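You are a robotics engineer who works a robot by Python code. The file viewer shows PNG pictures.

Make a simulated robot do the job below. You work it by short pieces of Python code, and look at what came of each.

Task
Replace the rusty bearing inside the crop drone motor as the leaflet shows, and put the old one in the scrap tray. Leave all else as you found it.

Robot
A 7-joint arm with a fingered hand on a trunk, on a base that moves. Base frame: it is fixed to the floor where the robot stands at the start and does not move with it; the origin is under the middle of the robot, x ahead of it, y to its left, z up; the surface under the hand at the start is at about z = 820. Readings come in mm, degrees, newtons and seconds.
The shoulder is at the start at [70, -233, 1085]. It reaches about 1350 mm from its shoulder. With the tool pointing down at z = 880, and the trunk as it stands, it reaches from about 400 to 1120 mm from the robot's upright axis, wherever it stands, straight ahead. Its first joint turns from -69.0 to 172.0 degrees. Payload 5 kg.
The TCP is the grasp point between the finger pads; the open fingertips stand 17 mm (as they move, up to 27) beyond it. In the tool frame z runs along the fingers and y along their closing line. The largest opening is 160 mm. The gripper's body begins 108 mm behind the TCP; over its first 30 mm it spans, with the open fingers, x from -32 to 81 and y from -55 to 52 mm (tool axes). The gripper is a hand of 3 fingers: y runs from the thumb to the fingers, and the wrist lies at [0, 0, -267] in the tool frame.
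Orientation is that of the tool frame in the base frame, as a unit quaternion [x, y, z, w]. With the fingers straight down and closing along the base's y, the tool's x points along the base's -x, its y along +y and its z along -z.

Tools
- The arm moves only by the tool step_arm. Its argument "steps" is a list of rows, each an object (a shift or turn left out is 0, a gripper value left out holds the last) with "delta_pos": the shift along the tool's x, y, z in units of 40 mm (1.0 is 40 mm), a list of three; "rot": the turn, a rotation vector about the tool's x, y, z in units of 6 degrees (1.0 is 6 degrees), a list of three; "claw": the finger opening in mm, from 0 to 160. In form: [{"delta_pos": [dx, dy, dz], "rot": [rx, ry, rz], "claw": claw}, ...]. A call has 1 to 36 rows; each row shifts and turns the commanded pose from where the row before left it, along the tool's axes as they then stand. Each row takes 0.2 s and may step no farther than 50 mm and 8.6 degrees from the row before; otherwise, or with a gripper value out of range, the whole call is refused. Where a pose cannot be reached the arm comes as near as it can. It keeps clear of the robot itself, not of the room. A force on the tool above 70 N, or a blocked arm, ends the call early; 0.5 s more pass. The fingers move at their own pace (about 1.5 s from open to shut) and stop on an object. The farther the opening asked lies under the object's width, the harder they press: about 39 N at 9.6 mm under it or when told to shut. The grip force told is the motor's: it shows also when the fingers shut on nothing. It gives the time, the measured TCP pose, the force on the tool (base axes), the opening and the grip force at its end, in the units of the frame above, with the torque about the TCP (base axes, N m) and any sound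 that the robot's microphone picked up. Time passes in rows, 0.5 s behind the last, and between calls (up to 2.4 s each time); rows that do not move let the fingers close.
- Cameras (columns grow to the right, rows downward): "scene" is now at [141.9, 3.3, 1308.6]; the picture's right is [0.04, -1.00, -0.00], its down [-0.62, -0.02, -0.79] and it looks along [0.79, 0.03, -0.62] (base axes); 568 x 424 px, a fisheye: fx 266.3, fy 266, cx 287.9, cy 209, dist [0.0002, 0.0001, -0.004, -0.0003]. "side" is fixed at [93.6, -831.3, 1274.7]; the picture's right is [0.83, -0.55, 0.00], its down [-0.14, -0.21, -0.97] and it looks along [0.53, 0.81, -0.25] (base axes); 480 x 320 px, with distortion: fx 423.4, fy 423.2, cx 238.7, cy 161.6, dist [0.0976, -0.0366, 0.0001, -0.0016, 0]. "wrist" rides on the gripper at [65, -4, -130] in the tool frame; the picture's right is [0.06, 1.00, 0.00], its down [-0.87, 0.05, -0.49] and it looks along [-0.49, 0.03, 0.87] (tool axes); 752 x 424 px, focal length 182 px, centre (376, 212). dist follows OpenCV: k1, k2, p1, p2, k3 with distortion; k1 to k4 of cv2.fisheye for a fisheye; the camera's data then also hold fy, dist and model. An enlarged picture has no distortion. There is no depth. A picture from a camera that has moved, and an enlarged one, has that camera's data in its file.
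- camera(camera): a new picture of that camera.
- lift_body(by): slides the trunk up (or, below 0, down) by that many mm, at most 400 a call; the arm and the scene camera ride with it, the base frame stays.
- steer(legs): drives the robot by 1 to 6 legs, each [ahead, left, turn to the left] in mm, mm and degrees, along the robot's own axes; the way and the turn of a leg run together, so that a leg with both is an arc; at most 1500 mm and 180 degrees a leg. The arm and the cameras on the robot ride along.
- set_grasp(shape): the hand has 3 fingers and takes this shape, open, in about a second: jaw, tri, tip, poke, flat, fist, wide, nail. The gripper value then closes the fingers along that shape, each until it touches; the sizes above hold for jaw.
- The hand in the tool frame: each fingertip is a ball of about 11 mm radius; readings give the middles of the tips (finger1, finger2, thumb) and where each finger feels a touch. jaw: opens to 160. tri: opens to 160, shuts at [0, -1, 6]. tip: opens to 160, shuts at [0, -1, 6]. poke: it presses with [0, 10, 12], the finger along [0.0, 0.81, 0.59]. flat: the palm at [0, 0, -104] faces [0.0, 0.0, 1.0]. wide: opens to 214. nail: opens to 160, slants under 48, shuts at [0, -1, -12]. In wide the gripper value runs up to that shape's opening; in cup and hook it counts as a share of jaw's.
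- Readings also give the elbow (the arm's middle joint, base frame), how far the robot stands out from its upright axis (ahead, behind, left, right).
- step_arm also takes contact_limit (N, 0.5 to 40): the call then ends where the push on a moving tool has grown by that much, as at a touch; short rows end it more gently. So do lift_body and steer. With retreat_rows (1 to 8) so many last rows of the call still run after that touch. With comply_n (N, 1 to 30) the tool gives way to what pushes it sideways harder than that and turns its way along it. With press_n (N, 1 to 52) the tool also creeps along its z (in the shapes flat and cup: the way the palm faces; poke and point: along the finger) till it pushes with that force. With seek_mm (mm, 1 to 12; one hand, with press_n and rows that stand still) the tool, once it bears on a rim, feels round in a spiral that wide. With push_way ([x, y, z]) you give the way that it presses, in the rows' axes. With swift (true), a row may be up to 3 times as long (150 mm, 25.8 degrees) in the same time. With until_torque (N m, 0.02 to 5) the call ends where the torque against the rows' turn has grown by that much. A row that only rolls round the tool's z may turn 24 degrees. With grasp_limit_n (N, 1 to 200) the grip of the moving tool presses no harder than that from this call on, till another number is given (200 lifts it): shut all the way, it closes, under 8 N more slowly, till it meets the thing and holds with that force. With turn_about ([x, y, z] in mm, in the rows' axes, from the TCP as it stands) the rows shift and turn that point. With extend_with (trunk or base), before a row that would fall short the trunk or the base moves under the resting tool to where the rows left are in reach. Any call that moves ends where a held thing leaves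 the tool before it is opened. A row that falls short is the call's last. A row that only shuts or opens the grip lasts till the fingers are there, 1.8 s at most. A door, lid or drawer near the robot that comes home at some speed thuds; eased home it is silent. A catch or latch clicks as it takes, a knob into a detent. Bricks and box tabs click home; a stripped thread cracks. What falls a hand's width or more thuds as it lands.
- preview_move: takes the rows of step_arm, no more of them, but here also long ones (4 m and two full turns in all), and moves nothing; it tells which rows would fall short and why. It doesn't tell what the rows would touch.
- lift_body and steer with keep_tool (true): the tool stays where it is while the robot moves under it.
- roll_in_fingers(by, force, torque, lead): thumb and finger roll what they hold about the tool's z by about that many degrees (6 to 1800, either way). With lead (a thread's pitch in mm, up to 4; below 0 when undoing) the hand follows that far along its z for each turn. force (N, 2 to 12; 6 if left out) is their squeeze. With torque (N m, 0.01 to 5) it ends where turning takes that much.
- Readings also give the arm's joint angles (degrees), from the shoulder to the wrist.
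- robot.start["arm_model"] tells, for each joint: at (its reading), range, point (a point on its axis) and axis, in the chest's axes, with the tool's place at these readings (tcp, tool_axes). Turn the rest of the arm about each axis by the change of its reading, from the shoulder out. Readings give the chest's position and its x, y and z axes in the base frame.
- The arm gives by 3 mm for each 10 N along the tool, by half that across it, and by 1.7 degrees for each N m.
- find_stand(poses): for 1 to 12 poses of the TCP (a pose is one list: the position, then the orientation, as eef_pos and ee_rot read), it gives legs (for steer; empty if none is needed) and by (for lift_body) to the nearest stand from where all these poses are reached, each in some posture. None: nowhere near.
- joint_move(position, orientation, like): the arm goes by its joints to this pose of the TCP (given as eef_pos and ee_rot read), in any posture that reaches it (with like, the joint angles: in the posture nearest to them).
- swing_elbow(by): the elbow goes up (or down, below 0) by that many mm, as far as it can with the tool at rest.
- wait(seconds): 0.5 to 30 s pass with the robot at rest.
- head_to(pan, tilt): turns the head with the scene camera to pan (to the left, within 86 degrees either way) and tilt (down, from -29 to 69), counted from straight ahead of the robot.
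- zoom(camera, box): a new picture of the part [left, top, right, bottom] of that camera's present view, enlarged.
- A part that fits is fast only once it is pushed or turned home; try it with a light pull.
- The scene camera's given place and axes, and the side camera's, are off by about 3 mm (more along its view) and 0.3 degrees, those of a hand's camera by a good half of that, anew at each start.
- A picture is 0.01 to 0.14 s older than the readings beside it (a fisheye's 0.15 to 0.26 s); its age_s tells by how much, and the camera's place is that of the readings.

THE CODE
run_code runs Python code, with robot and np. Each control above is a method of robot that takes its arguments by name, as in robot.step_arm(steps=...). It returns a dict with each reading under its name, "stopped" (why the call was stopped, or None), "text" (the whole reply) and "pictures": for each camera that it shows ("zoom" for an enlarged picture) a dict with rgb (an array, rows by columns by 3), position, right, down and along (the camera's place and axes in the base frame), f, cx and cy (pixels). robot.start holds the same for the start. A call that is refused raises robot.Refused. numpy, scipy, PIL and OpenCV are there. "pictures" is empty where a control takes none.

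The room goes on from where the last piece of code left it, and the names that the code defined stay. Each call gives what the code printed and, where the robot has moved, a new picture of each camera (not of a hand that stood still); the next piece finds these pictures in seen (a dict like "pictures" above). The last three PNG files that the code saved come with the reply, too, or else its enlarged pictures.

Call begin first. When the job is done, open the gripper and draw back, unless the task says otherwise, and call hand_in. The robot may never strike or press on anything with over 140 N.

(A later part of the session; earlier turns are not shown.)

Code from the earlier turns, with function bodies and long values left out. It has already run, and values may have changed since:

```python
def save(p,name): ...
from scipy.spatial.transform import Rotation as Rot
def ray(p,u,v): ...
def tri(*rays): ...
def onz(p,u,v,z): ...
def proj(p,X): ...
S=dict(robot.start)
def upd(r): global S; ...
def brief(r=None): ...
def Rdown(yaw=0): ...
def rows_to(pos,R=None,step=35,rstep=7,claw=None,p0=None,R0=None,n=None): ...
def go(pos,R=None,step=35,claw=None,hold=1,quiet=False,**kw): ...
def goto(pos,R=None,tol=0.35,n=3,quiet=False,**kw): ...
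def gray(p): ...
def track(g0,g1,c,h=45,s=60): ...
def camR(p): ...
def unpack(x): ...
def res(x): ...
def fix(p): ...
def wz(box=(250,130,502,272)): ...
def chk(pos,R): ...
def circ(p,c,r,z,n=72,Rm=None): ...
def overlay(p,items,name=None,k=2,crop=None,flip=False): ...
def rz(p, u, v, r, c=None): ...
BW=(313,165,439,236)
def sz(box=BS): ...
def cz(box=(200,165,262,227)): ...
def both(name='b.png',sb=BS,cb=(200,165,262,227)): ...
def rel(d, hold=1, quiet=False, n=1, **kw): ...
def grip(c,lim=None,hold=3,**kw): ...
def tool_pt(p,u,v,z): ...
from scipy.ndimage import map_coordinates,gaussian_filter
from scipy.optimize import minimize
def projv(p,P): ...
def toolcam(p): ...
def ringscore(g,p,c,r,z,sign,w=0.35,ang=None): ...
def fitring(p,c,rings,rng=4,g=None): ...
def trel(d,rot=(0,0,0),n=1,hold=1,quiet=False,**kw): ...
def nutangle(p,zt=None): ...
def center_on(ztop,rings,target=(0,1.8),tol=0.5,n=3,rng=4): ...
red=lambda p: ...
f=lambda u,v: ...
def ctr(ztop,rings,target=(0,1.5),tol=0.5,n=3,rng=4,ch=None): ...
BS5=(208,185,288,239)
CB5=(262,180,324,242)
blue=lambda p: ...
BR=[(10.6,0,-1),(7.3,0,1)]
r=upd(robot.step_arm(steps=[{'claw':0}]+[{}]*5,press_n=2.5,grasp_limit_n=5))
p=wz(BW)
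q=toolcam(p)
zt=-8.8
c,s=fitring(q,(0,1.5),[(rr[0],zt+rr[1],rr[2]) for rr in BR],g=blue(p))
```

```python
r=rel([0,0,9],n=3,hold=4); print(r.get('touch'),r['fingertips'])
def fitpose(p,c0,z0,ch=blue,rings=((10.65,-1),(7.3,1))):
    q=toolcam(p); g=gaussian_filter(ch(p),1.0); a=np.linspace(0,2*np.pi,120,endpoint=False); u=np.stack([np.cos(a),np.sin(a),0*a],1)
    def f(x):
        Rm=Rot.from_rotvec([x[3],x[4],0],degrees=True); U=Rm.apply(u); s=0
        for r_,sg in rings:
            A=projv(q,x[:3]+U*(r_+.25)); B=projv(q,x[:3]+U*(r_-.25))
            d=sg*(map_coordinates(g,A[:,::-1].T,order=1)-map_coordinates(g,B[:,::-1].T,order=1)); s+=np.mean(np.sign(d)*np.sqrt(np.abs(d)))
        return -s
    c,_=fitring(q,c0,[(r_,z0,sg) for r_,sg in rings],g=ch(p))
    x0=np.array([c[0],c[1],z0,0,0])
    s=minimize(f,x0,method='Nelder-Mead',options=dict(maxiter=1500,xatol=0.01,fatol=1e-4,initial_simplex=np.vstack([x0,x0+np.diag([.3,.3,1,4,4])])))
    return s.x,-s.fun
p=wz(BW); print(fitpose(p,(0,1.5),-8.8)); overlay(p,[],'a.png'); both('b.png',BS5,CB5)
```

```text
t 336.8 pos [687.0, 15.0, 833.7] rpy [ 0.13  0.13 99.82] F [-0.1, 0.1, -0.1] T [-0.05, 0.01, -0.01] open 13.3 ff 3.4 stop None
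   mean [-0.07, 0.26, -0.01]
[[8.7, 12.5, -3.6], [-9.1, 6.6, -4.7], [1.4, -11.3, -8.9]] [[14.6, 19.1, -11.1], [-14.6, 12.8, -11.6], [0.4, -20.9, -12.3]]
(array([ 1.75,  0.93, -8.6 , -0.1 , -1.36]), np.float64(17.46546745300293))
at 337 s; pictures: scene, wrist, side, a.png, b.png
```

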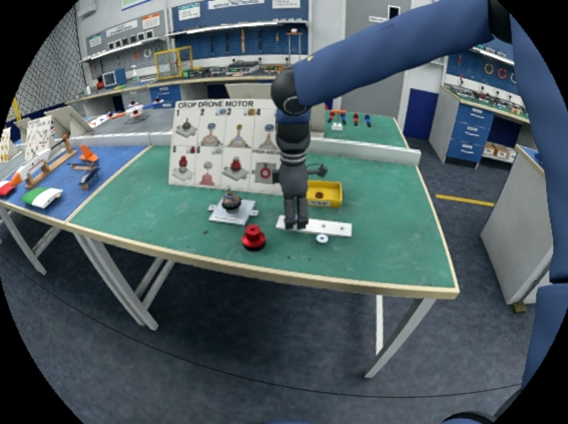

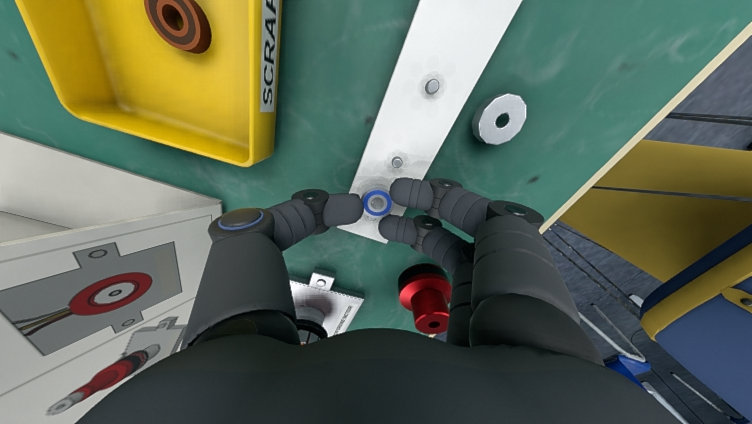

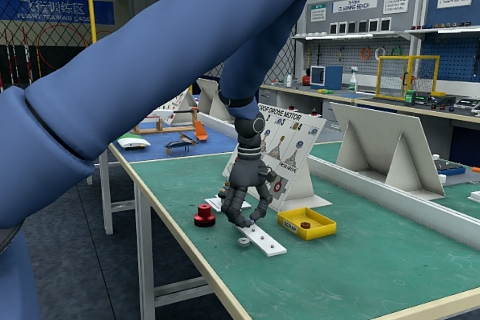

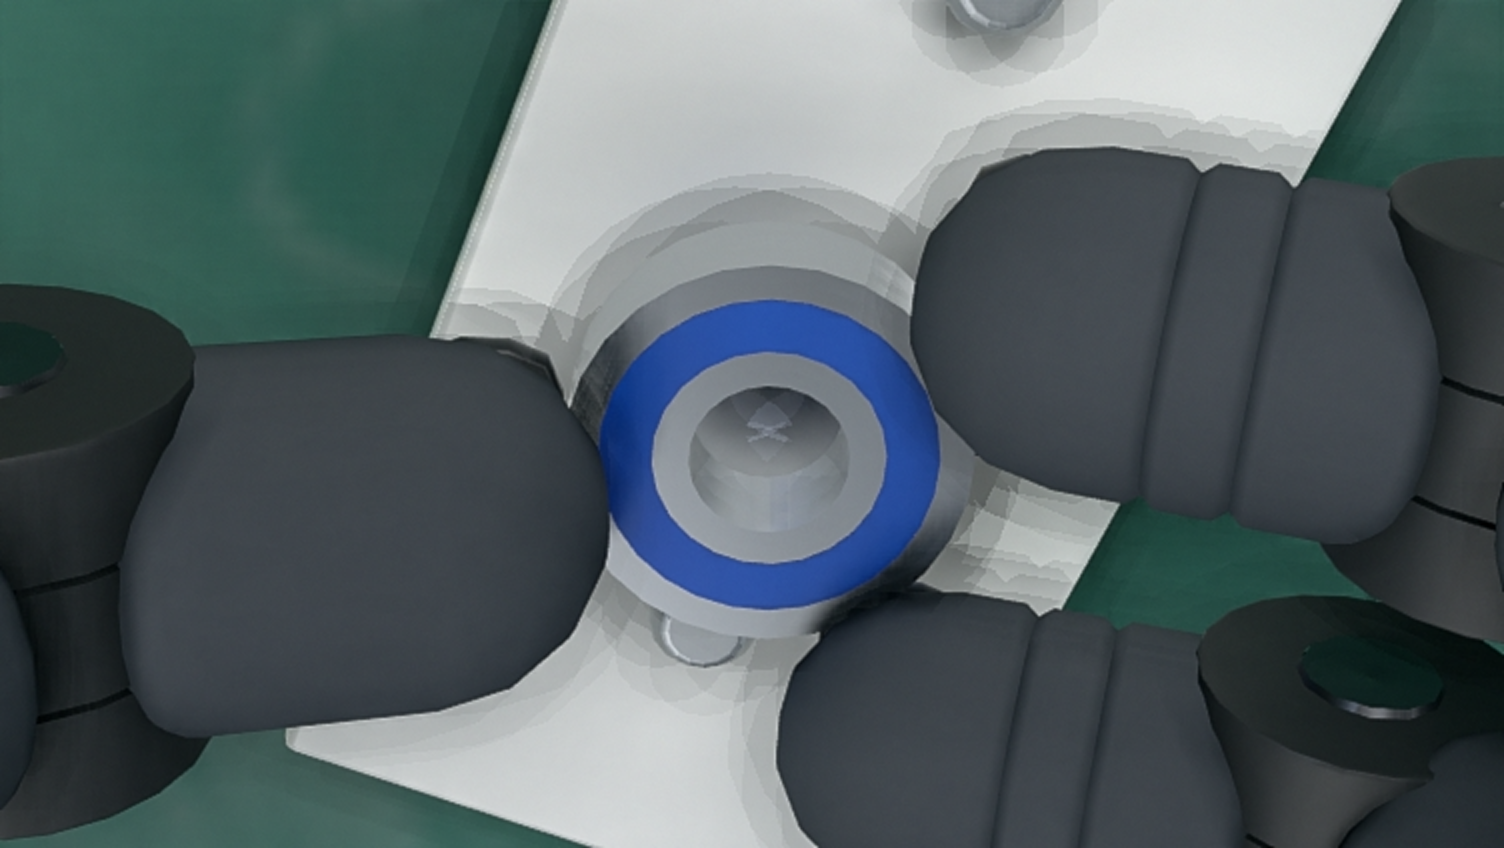

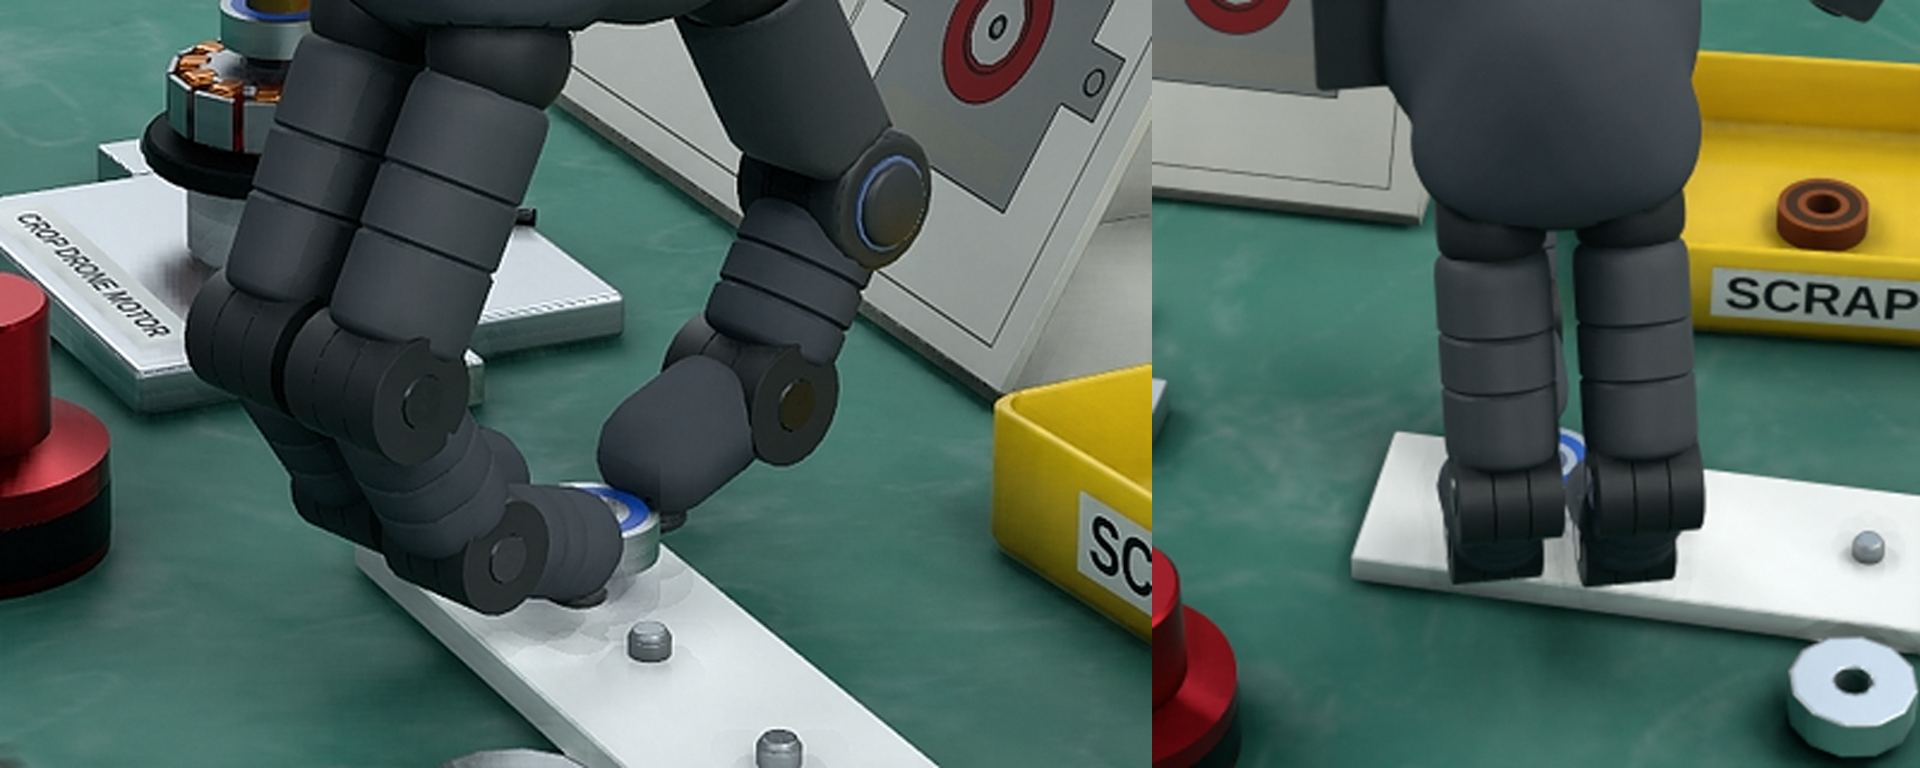

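```python
upd(robot.wait(seconds=2)); brief(); print(fitpose(wz(BW),(1.7,1),-8.8))
rel([0,0,24],n=4,hold=1); print(fitpose(wz(BW),(1.7,1),-8.8))
trel([0,0,0],(0,0,100),n=14,hold=2); print(fitpose(wz(BW),(1.7,1),-8.8),S.get('touch'))
p=wz(BW); overlay(p,[],'a.png',k=1); both('b.png',BS5,CB5)
```

```text
t 338.8 pos [687.0, 15.0, 833.7] rpy [ 0.13  0.13 99.82] F [-0.5, 0.3, 0.2] T [0.01, -0.01, 0.02] open 13.3 ff 3.0 stop None
(array([ 1.73,  0.93, -8.56, -0.13, -1.4 ]), np.float64(18.23308753967285))
t 340.0 pos [687.0, 16.0, 859.6] rpy [ 0.13  0.13 99.82] F [0.4, -0.1, -0.4] T [0.0, 0.0, -0.01] open 13.3 ff 4.1 stop None
   mean None
(array([ 1.75,  0.93, -8.58, -0.13, -1.42]), np.float64(17.105144500732422))
t 343.3 pos [687.3, 16.1, 858.7] rpy [0.11 0.34 0.  ] F [-0.1, 0.3, 0.0] T [0.01, 0.0, 0.03] open 12.9 ff 4.5 stop None
   mean [0.08, -0.12, -0.39]
(array([ 1.58,  1.1 , -8.1 ,  1.27, -1.23]), np.float64(15.599930763244629)) [[9.5, 12.0, -2.8], [-8.9, 5.5, -3.5], [1.0, -10.5, -9.7]]
at 343 s; pictures: scene, wrist, side, a.png, b.png
```

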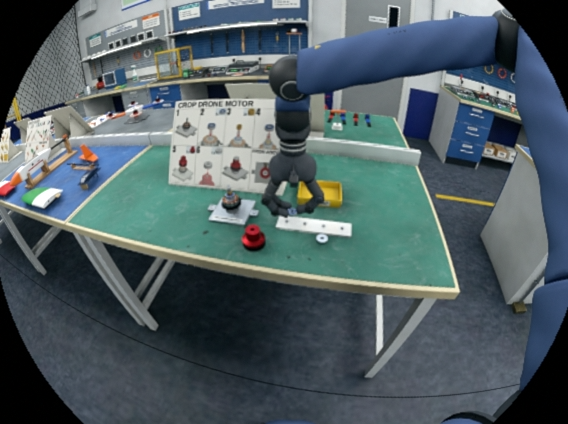

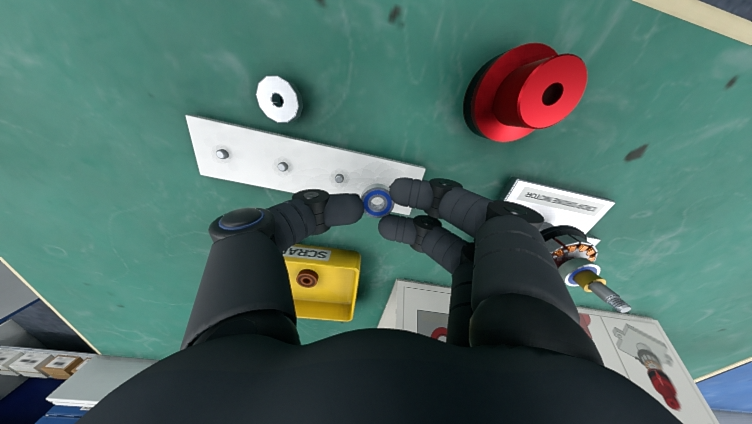

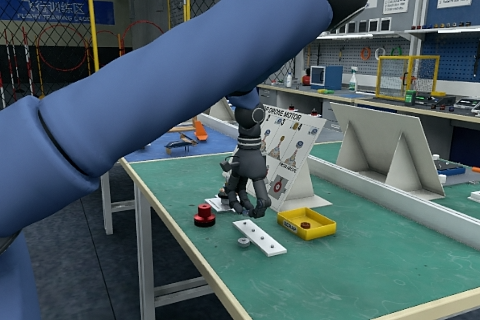

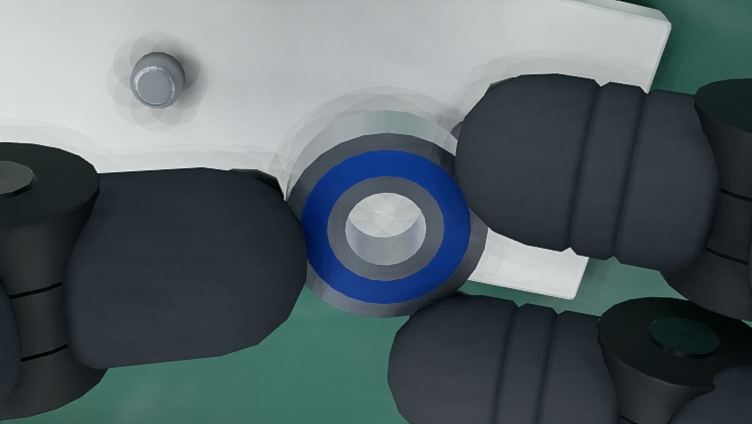

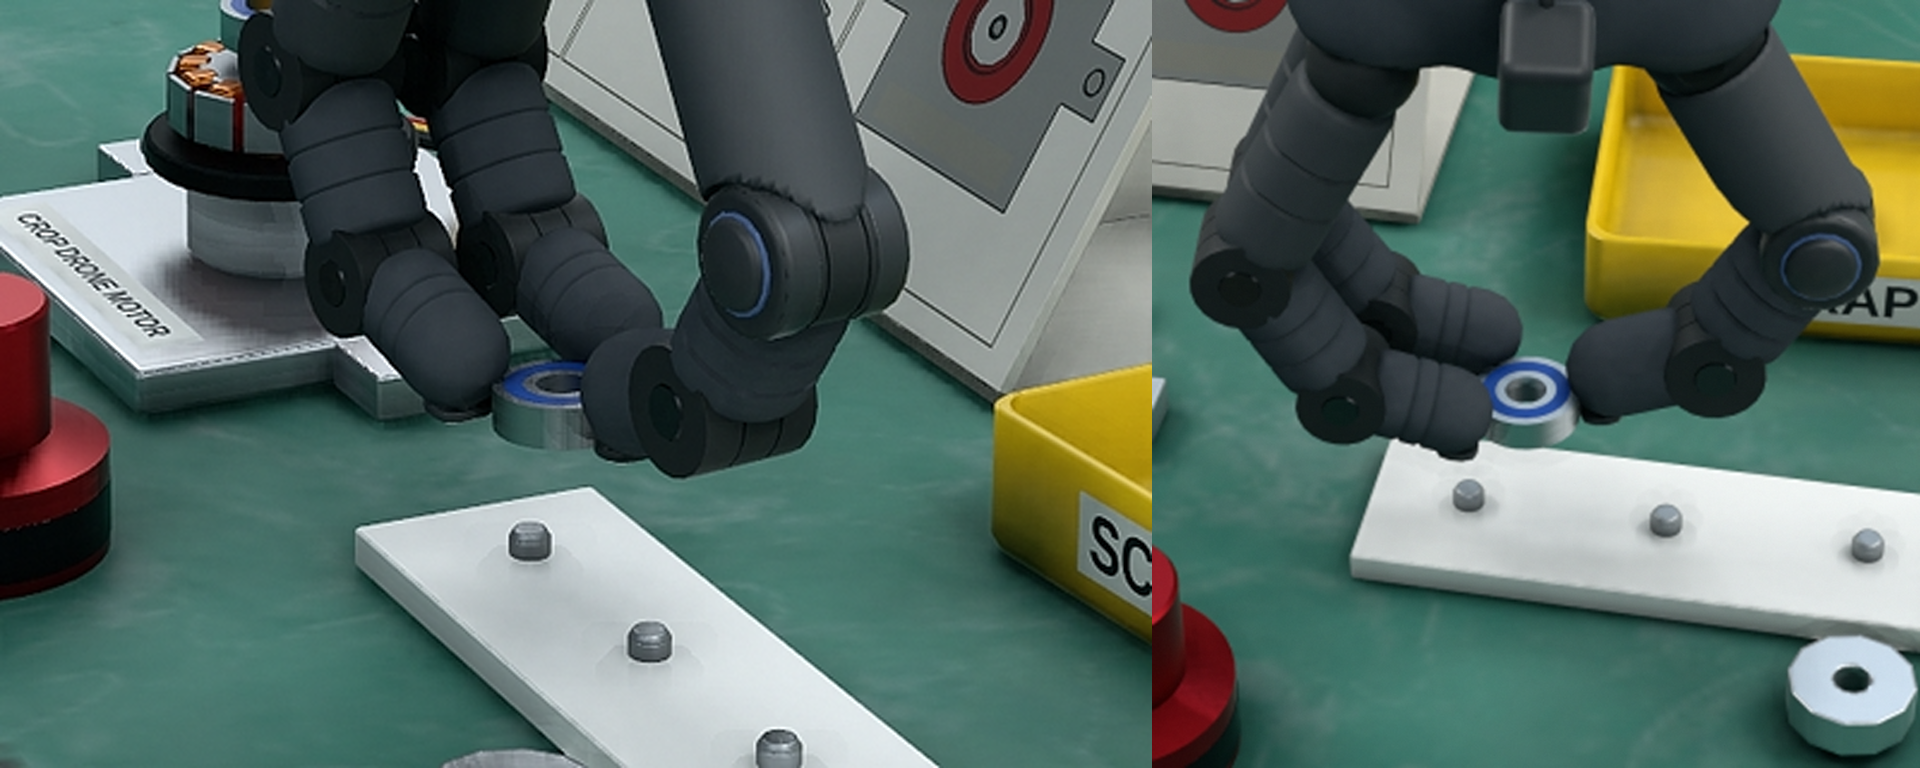

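```python
go([690,30,935],Rdown(0),step=10,hold=0,quiet=True)
go([733.6,190,935],Rdown(0),step=12,hold=2)
go([733.6,190,922],Rdown(0),step=5,hold=3)
p=wz(BW); x,s=fitpose(p,(1.7,1),-8.5); print(x,s,S.get('touch'))
q=toolcam(p); zt=S['eef_pos'][2]-915
overlay(q,[(x[:2],2.7,zt),(x[:2],5,x[2]),(x[:2],7.5,zt+20),(x[:2],13,zt+30)],'a.png'); both()
```

```text
t 348.8 pos [734.9, 188.3, 937.0] rpy [ 0.23 -0.11  0.11] F [-0.9, -0.6, -0.9] T [0.01, 0.01, -0.05] open 13.1 ff 3.2 stop None
t 350.2 pos [732.7, 189.0, 922.3] rpy [-0.23  0.   -0.34] F [0.1, -0.2, -0.7] T [-0.01, 0.0, 0.0] open 13.1 ff 3.1 stop None
[ 1.51  0.63 -7.87 -1.15 -1.09] 16.426759719848633 [[8.7, 12.5, -2.7], [-8.8, 5.0, -3.7], [1.2, -12.7, -7.6]]
at 350 s; pictures: scene, wrist, side, a.png, b.png
```

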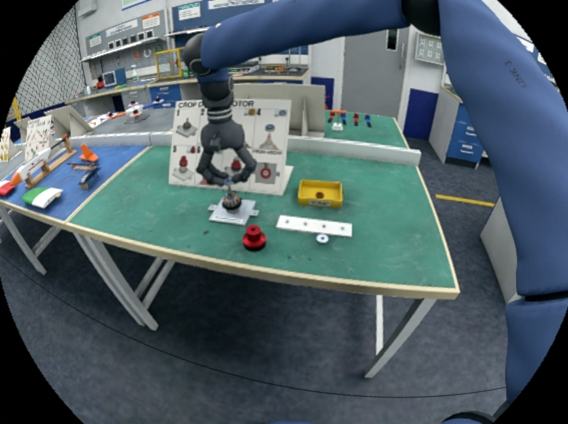

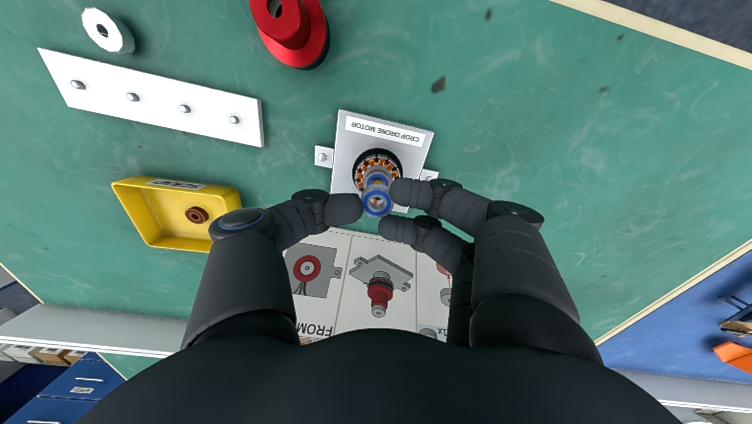

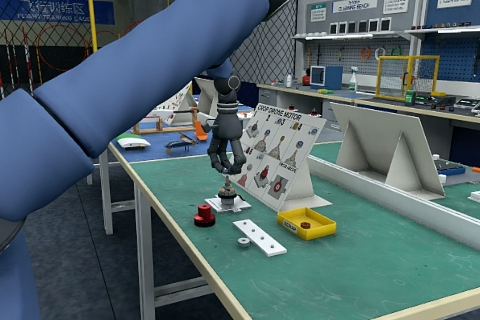

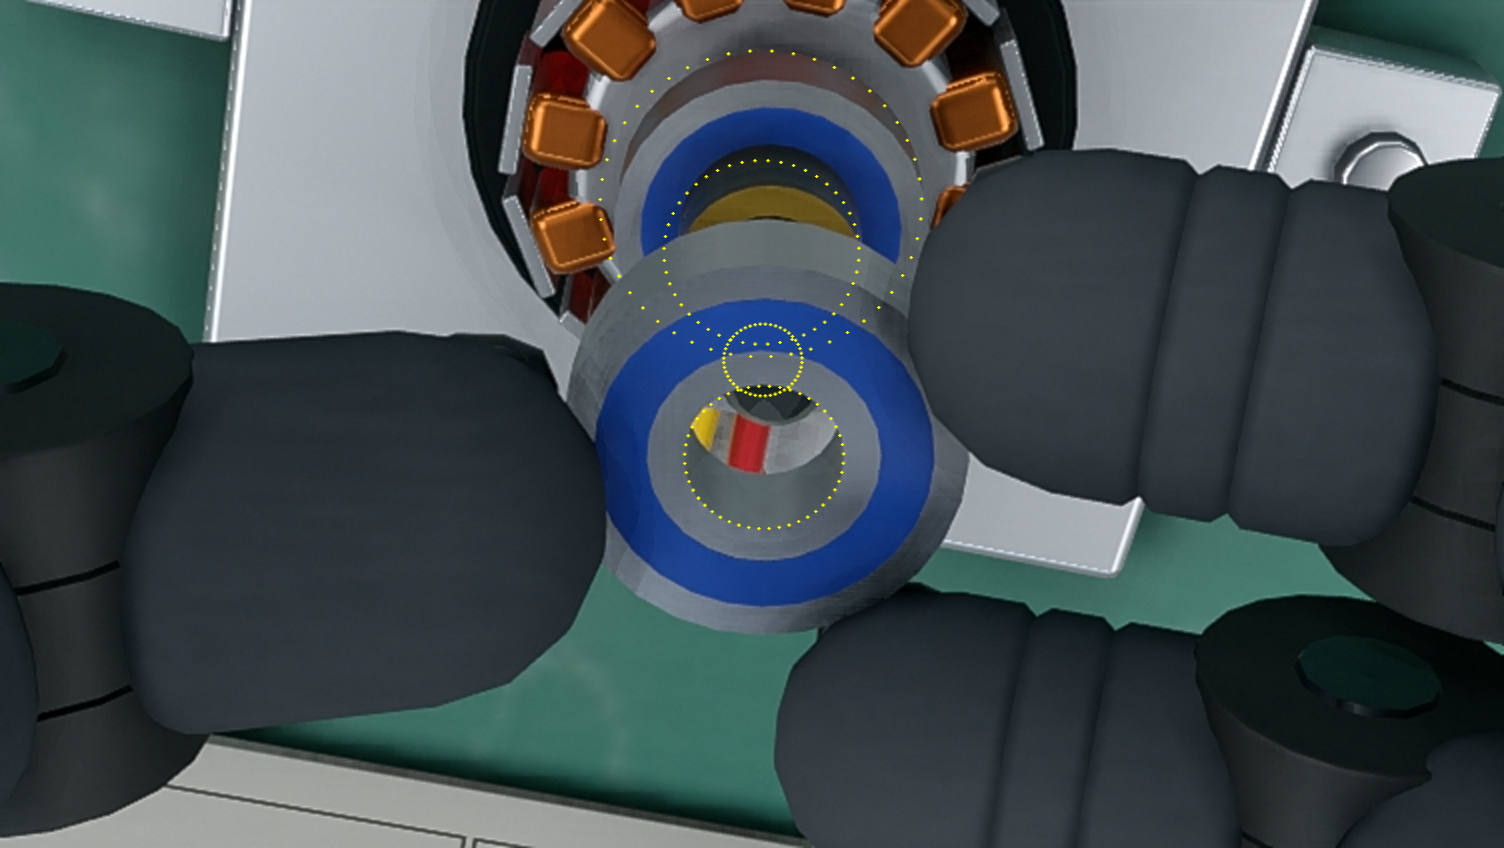

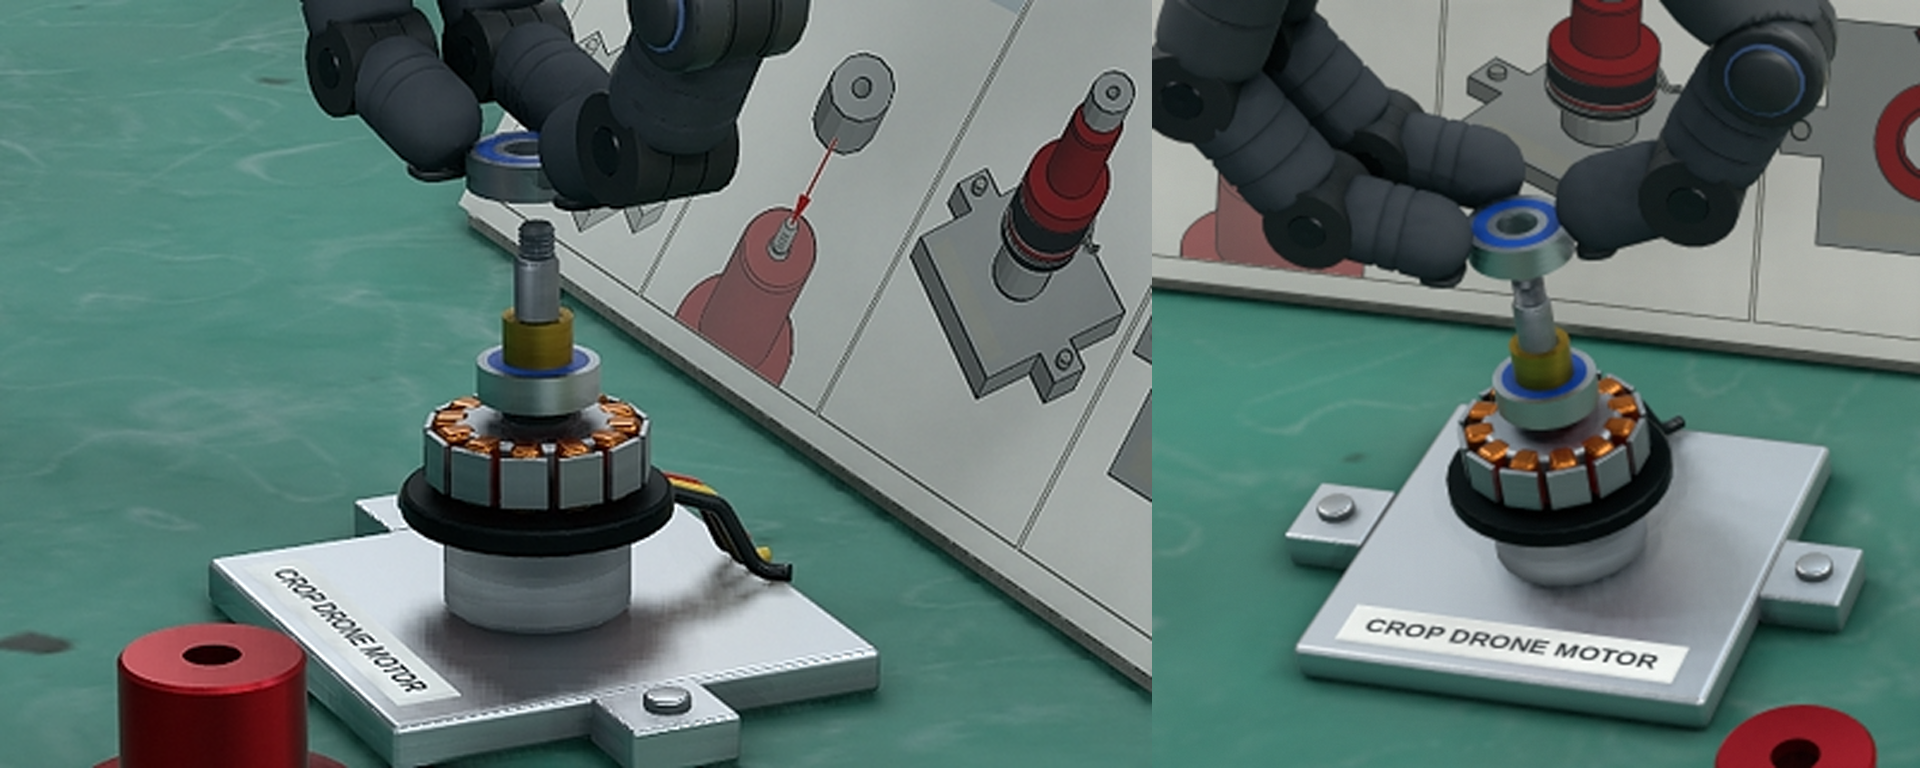

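```python
def axis_err(show=False,z0=-8):
    p=wz(BW); q=toolcam(p); x,s=fitpose(p,(1.5,0.8),z0); zt=S['eef_pos'][2]-885.3
    c,s2=fitring(q,x[:2],[(10.65,zt,-1,0.35,np.arange(-75,76,2))],g=blue(p),rng=4)
    e=c-x[:2]; print('  held',x,'axis',c,round(s2,1),'err(tool)',e,'z',S['eef_pos'][2])
    if show: overlay(q,[(c,10.65,zt),(c,2.7,zt-29.7),(x[:2],5,x[2])],'a.png')
    return e
e=axis_err()
trel([e[0]*0.85,e[1]*0.85,3],n=2,hold=3)
e=axis_err(True); both()
```

```text
held [ 1.52  0.62 -7.88 -1.15 -1.08] axis [-0.56  1.57] 9.0 err(tool) [-2.08  0.95] z 922.3
t 351.3 pos [734.8, 189.8, 920.4] rpy [-0.11  0.   -0.23] F [-0.6, -0.1, -0.5] T [-0.05, -0.01, -0.02] open 13.6 ff 3.2 stop None
   mean [0.08, -0.07, -0.36]
  held [ 1.47  1.46 -8.04  3.03 -0.49] axis [0.99 1.41] 8.8 err(tool) [-0.47 -0.05] z 920.4
at 351 s; pictures: scene, wrist, side, a.png, b.png
```

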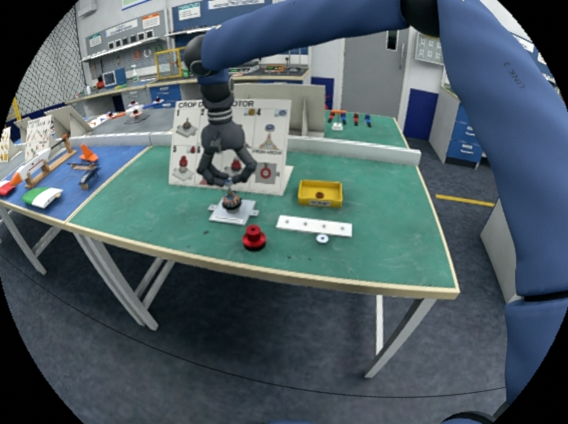

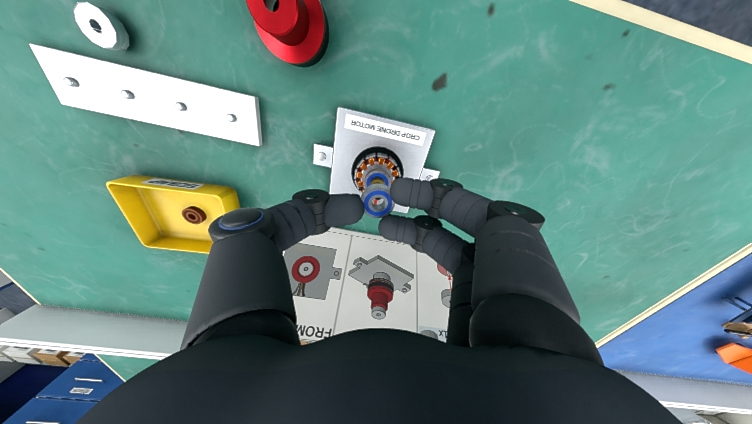

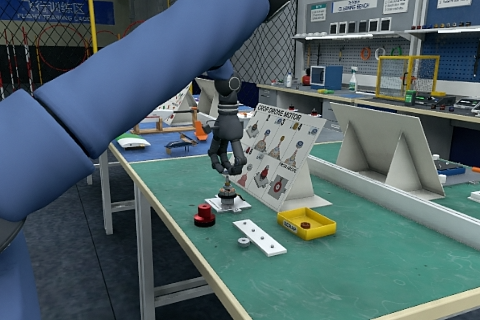

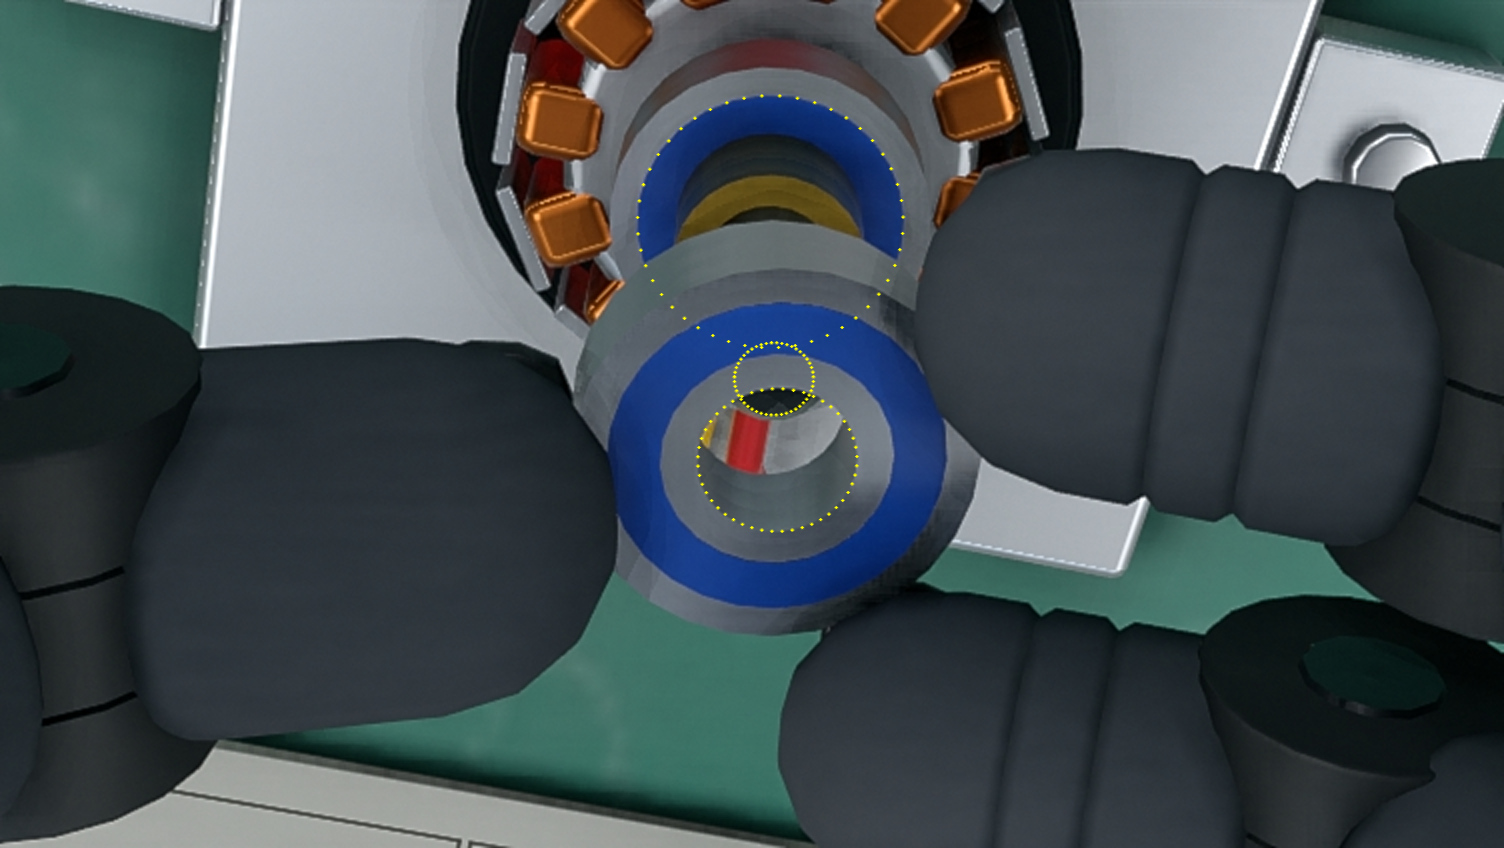

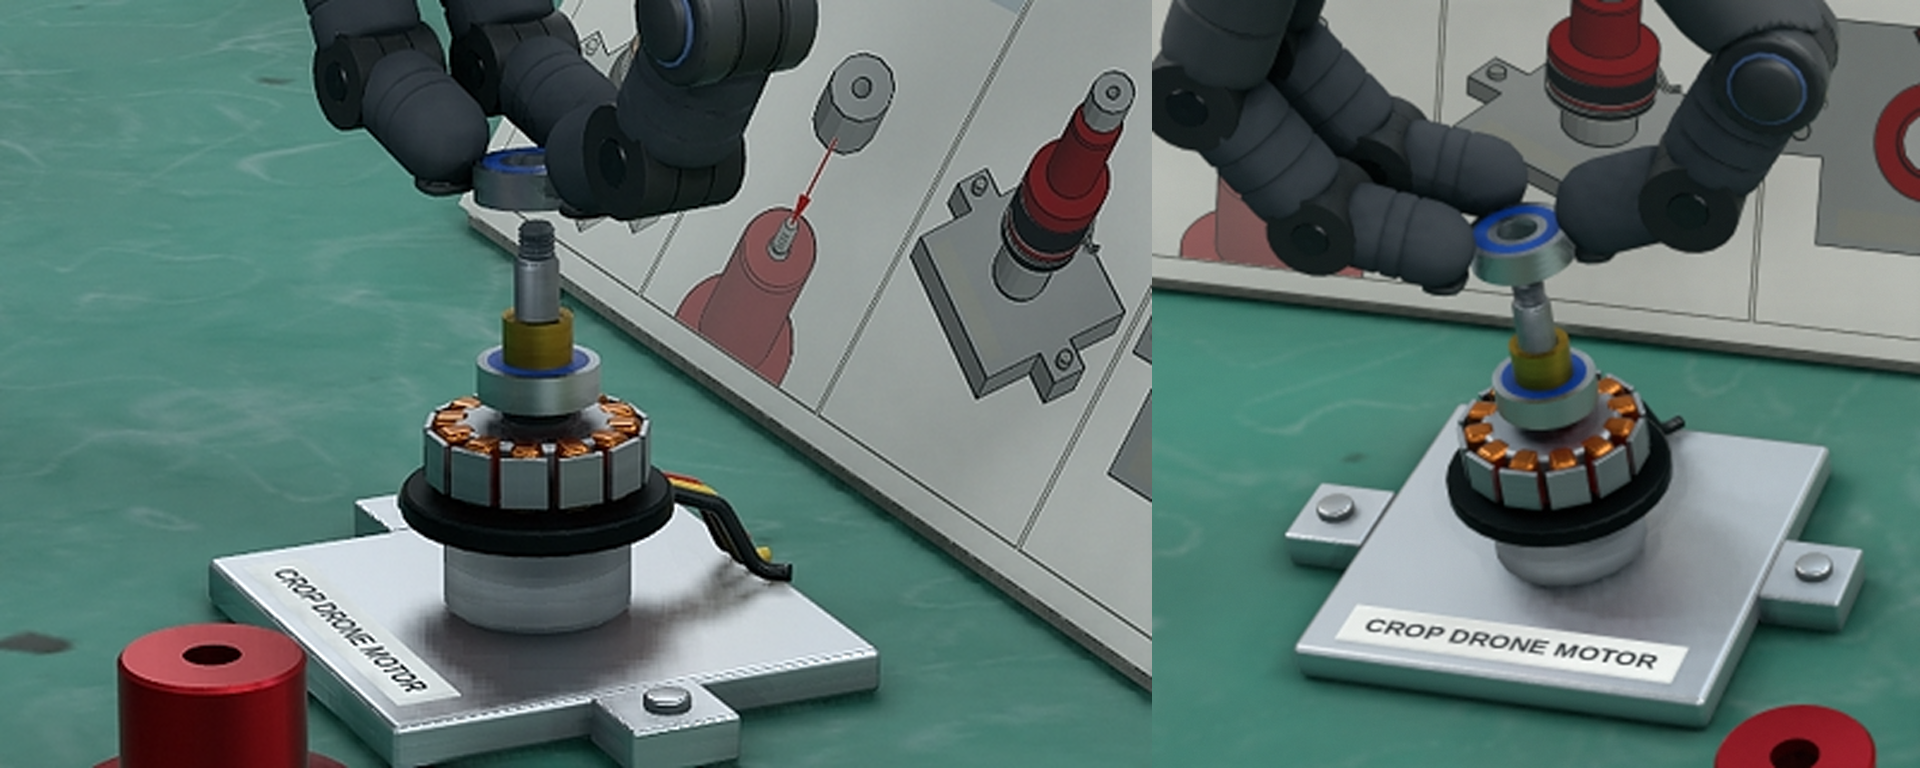

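```python
trel([-0.3,0.2,10],n=8,hold=3,contact_limit=2)
print(S.get('touch'))
p=wz(BW); x,s=fitpose(p,(1.5,1),-8); print(x,s); overlay(p,[],'a.png'); both()
```

```text
t 353.9 pos [734.3, 191.4, 906.7] rpy [-0.11  0.   -0.23] F [-0.2, 0.9, -0.5] T [0.03, 0.05, 0.0] open 13.6 ff 3.8 stop None
   mean [0.12, -0.03, -0.54]
[[9.6, 11.2, -3.4], [-8.2, 6.2, -4.1], [0.6, -10.9, -8.6]]
[ 1.49  1.54 -7.64  4.68 -2.16] 17.212635040283203
at 354 s; pictures: scene, wrist, side, a.png, b.png
```

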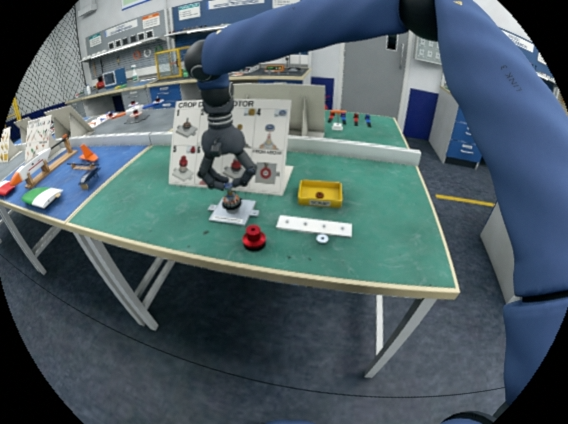

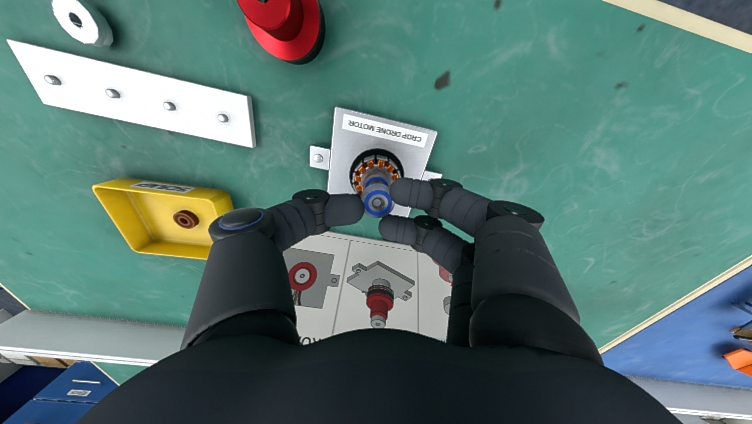

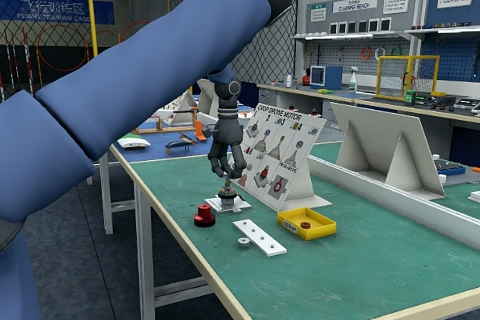

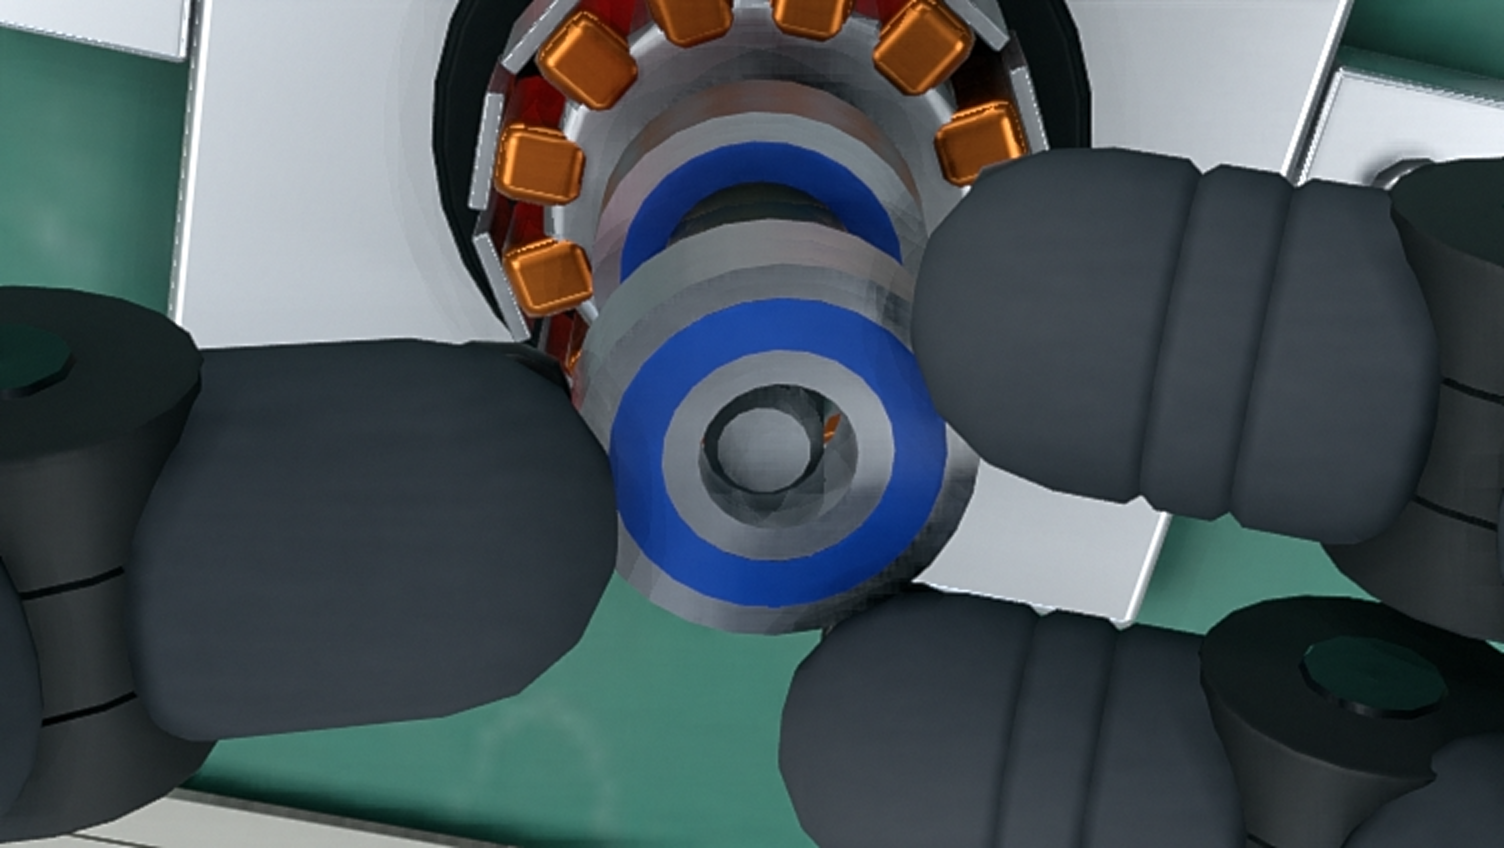

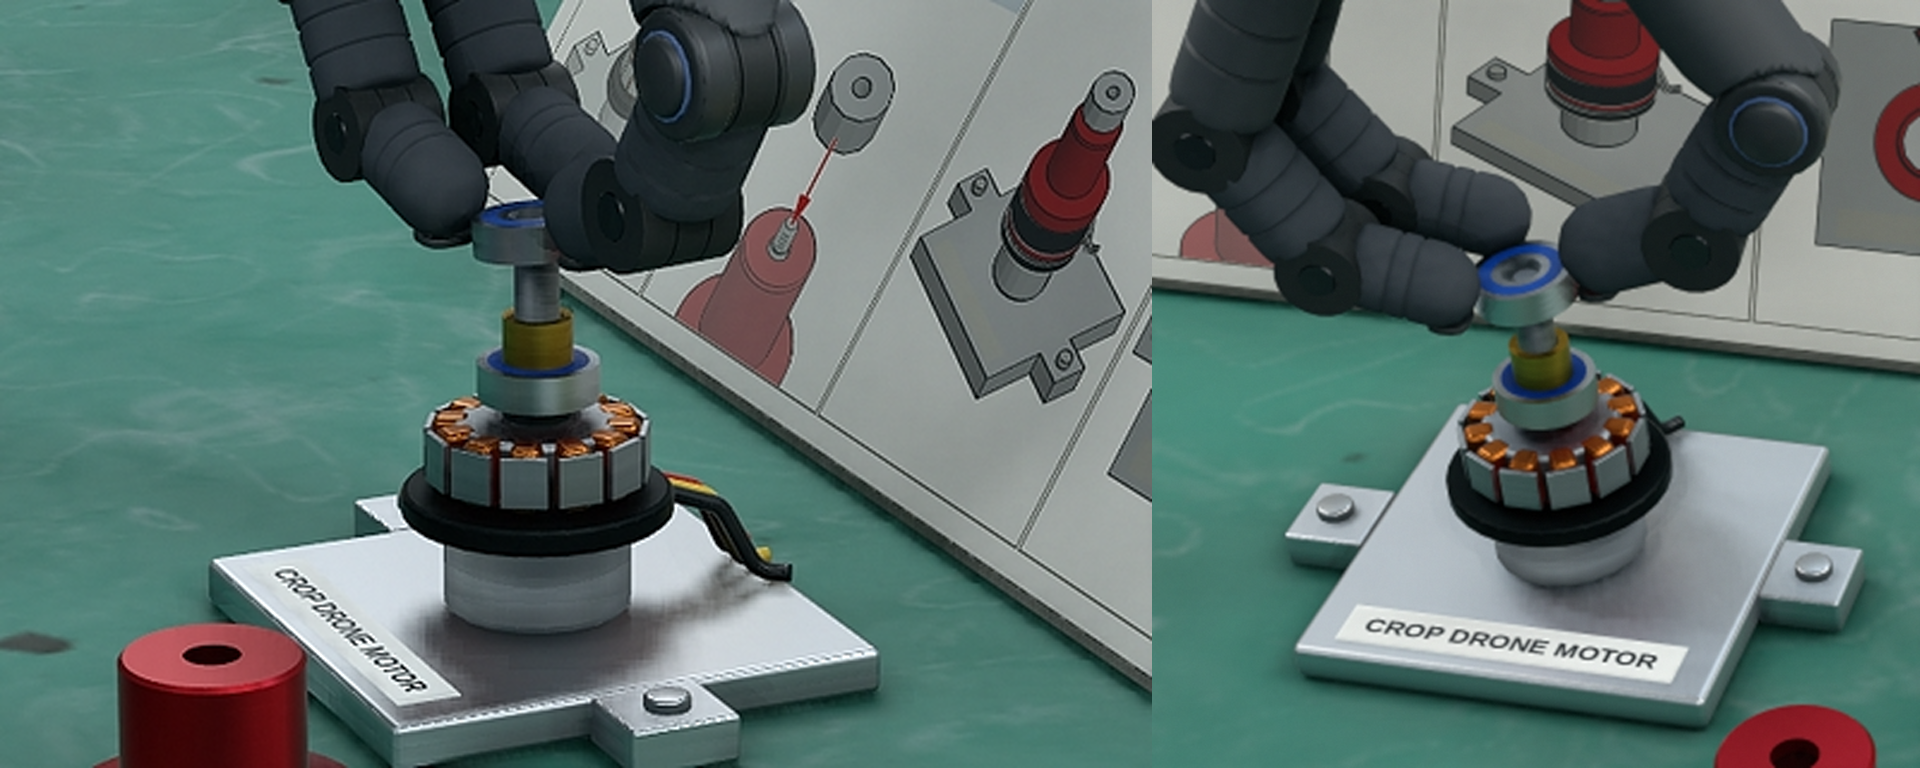

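```python
trel([0,-0.4,0],(-3.5,1.2,0),n=2,hold=2,turn_about=[1.5,1.2,-4])
for i in range(4):
    r=rel([0,0,-3.3],n=3,hold=3,contact_limit=2.5)
    p=wz(BW); x,s=fitpose(p,(1.5,1),-8); print('   ',x,S.get('touch'))
    if r['stopped']: break
overlay(p,[],'a.png'); both()
```

```text
t 355.0 pos [734.3, 190.3, 907.6] rpy [ 3.32  1.26 -0.34] F [0.1, 0.7, -0.1] T [0.02, 0.01, 0.01] open 13.2 ff 3.4 stop None
   mean [-0.05, 0.17, 0.03]
t 356.5 pos [734.9, 191.3, 905.3] rpy [ 3.32  1.26 -0.34] F [0.4, 0.5, -0.4] T [0.0, 0.0, 0.02] open 13.2 ff 4.5 stop None
   mean [0.87, 0.38, -0.2]
    [ 1.5   1.14 -6.74  5.17 -6.8 ] [[8.6, 12.0, -1.7], [-9.1, 6.4, -2.8], [1.2, -11.2, -8.3]]
t 357.5 pos [735.0, 191.2, 904.9] rpy [ 3.32  1.26 -0.34] F [0.5, 1.2, -0.7] T [-0.01, -0.01, 0.0] open 13.0 ff 5.1 stop stopped in row 2: the force on the tool changed by as much as was asked; the commanded pose now lies on the row's line, as far along as the tool got
   mean None
    [ 1.19  1.25 -6.57  5.89 -4.26] [[8.9, 13.0, -1.6], [-9.3, 5.5, -4.3], [2.2, -11.1, -7.3]]
at 357 s; pictures: scene, wrist, side, a.png, b.png
```

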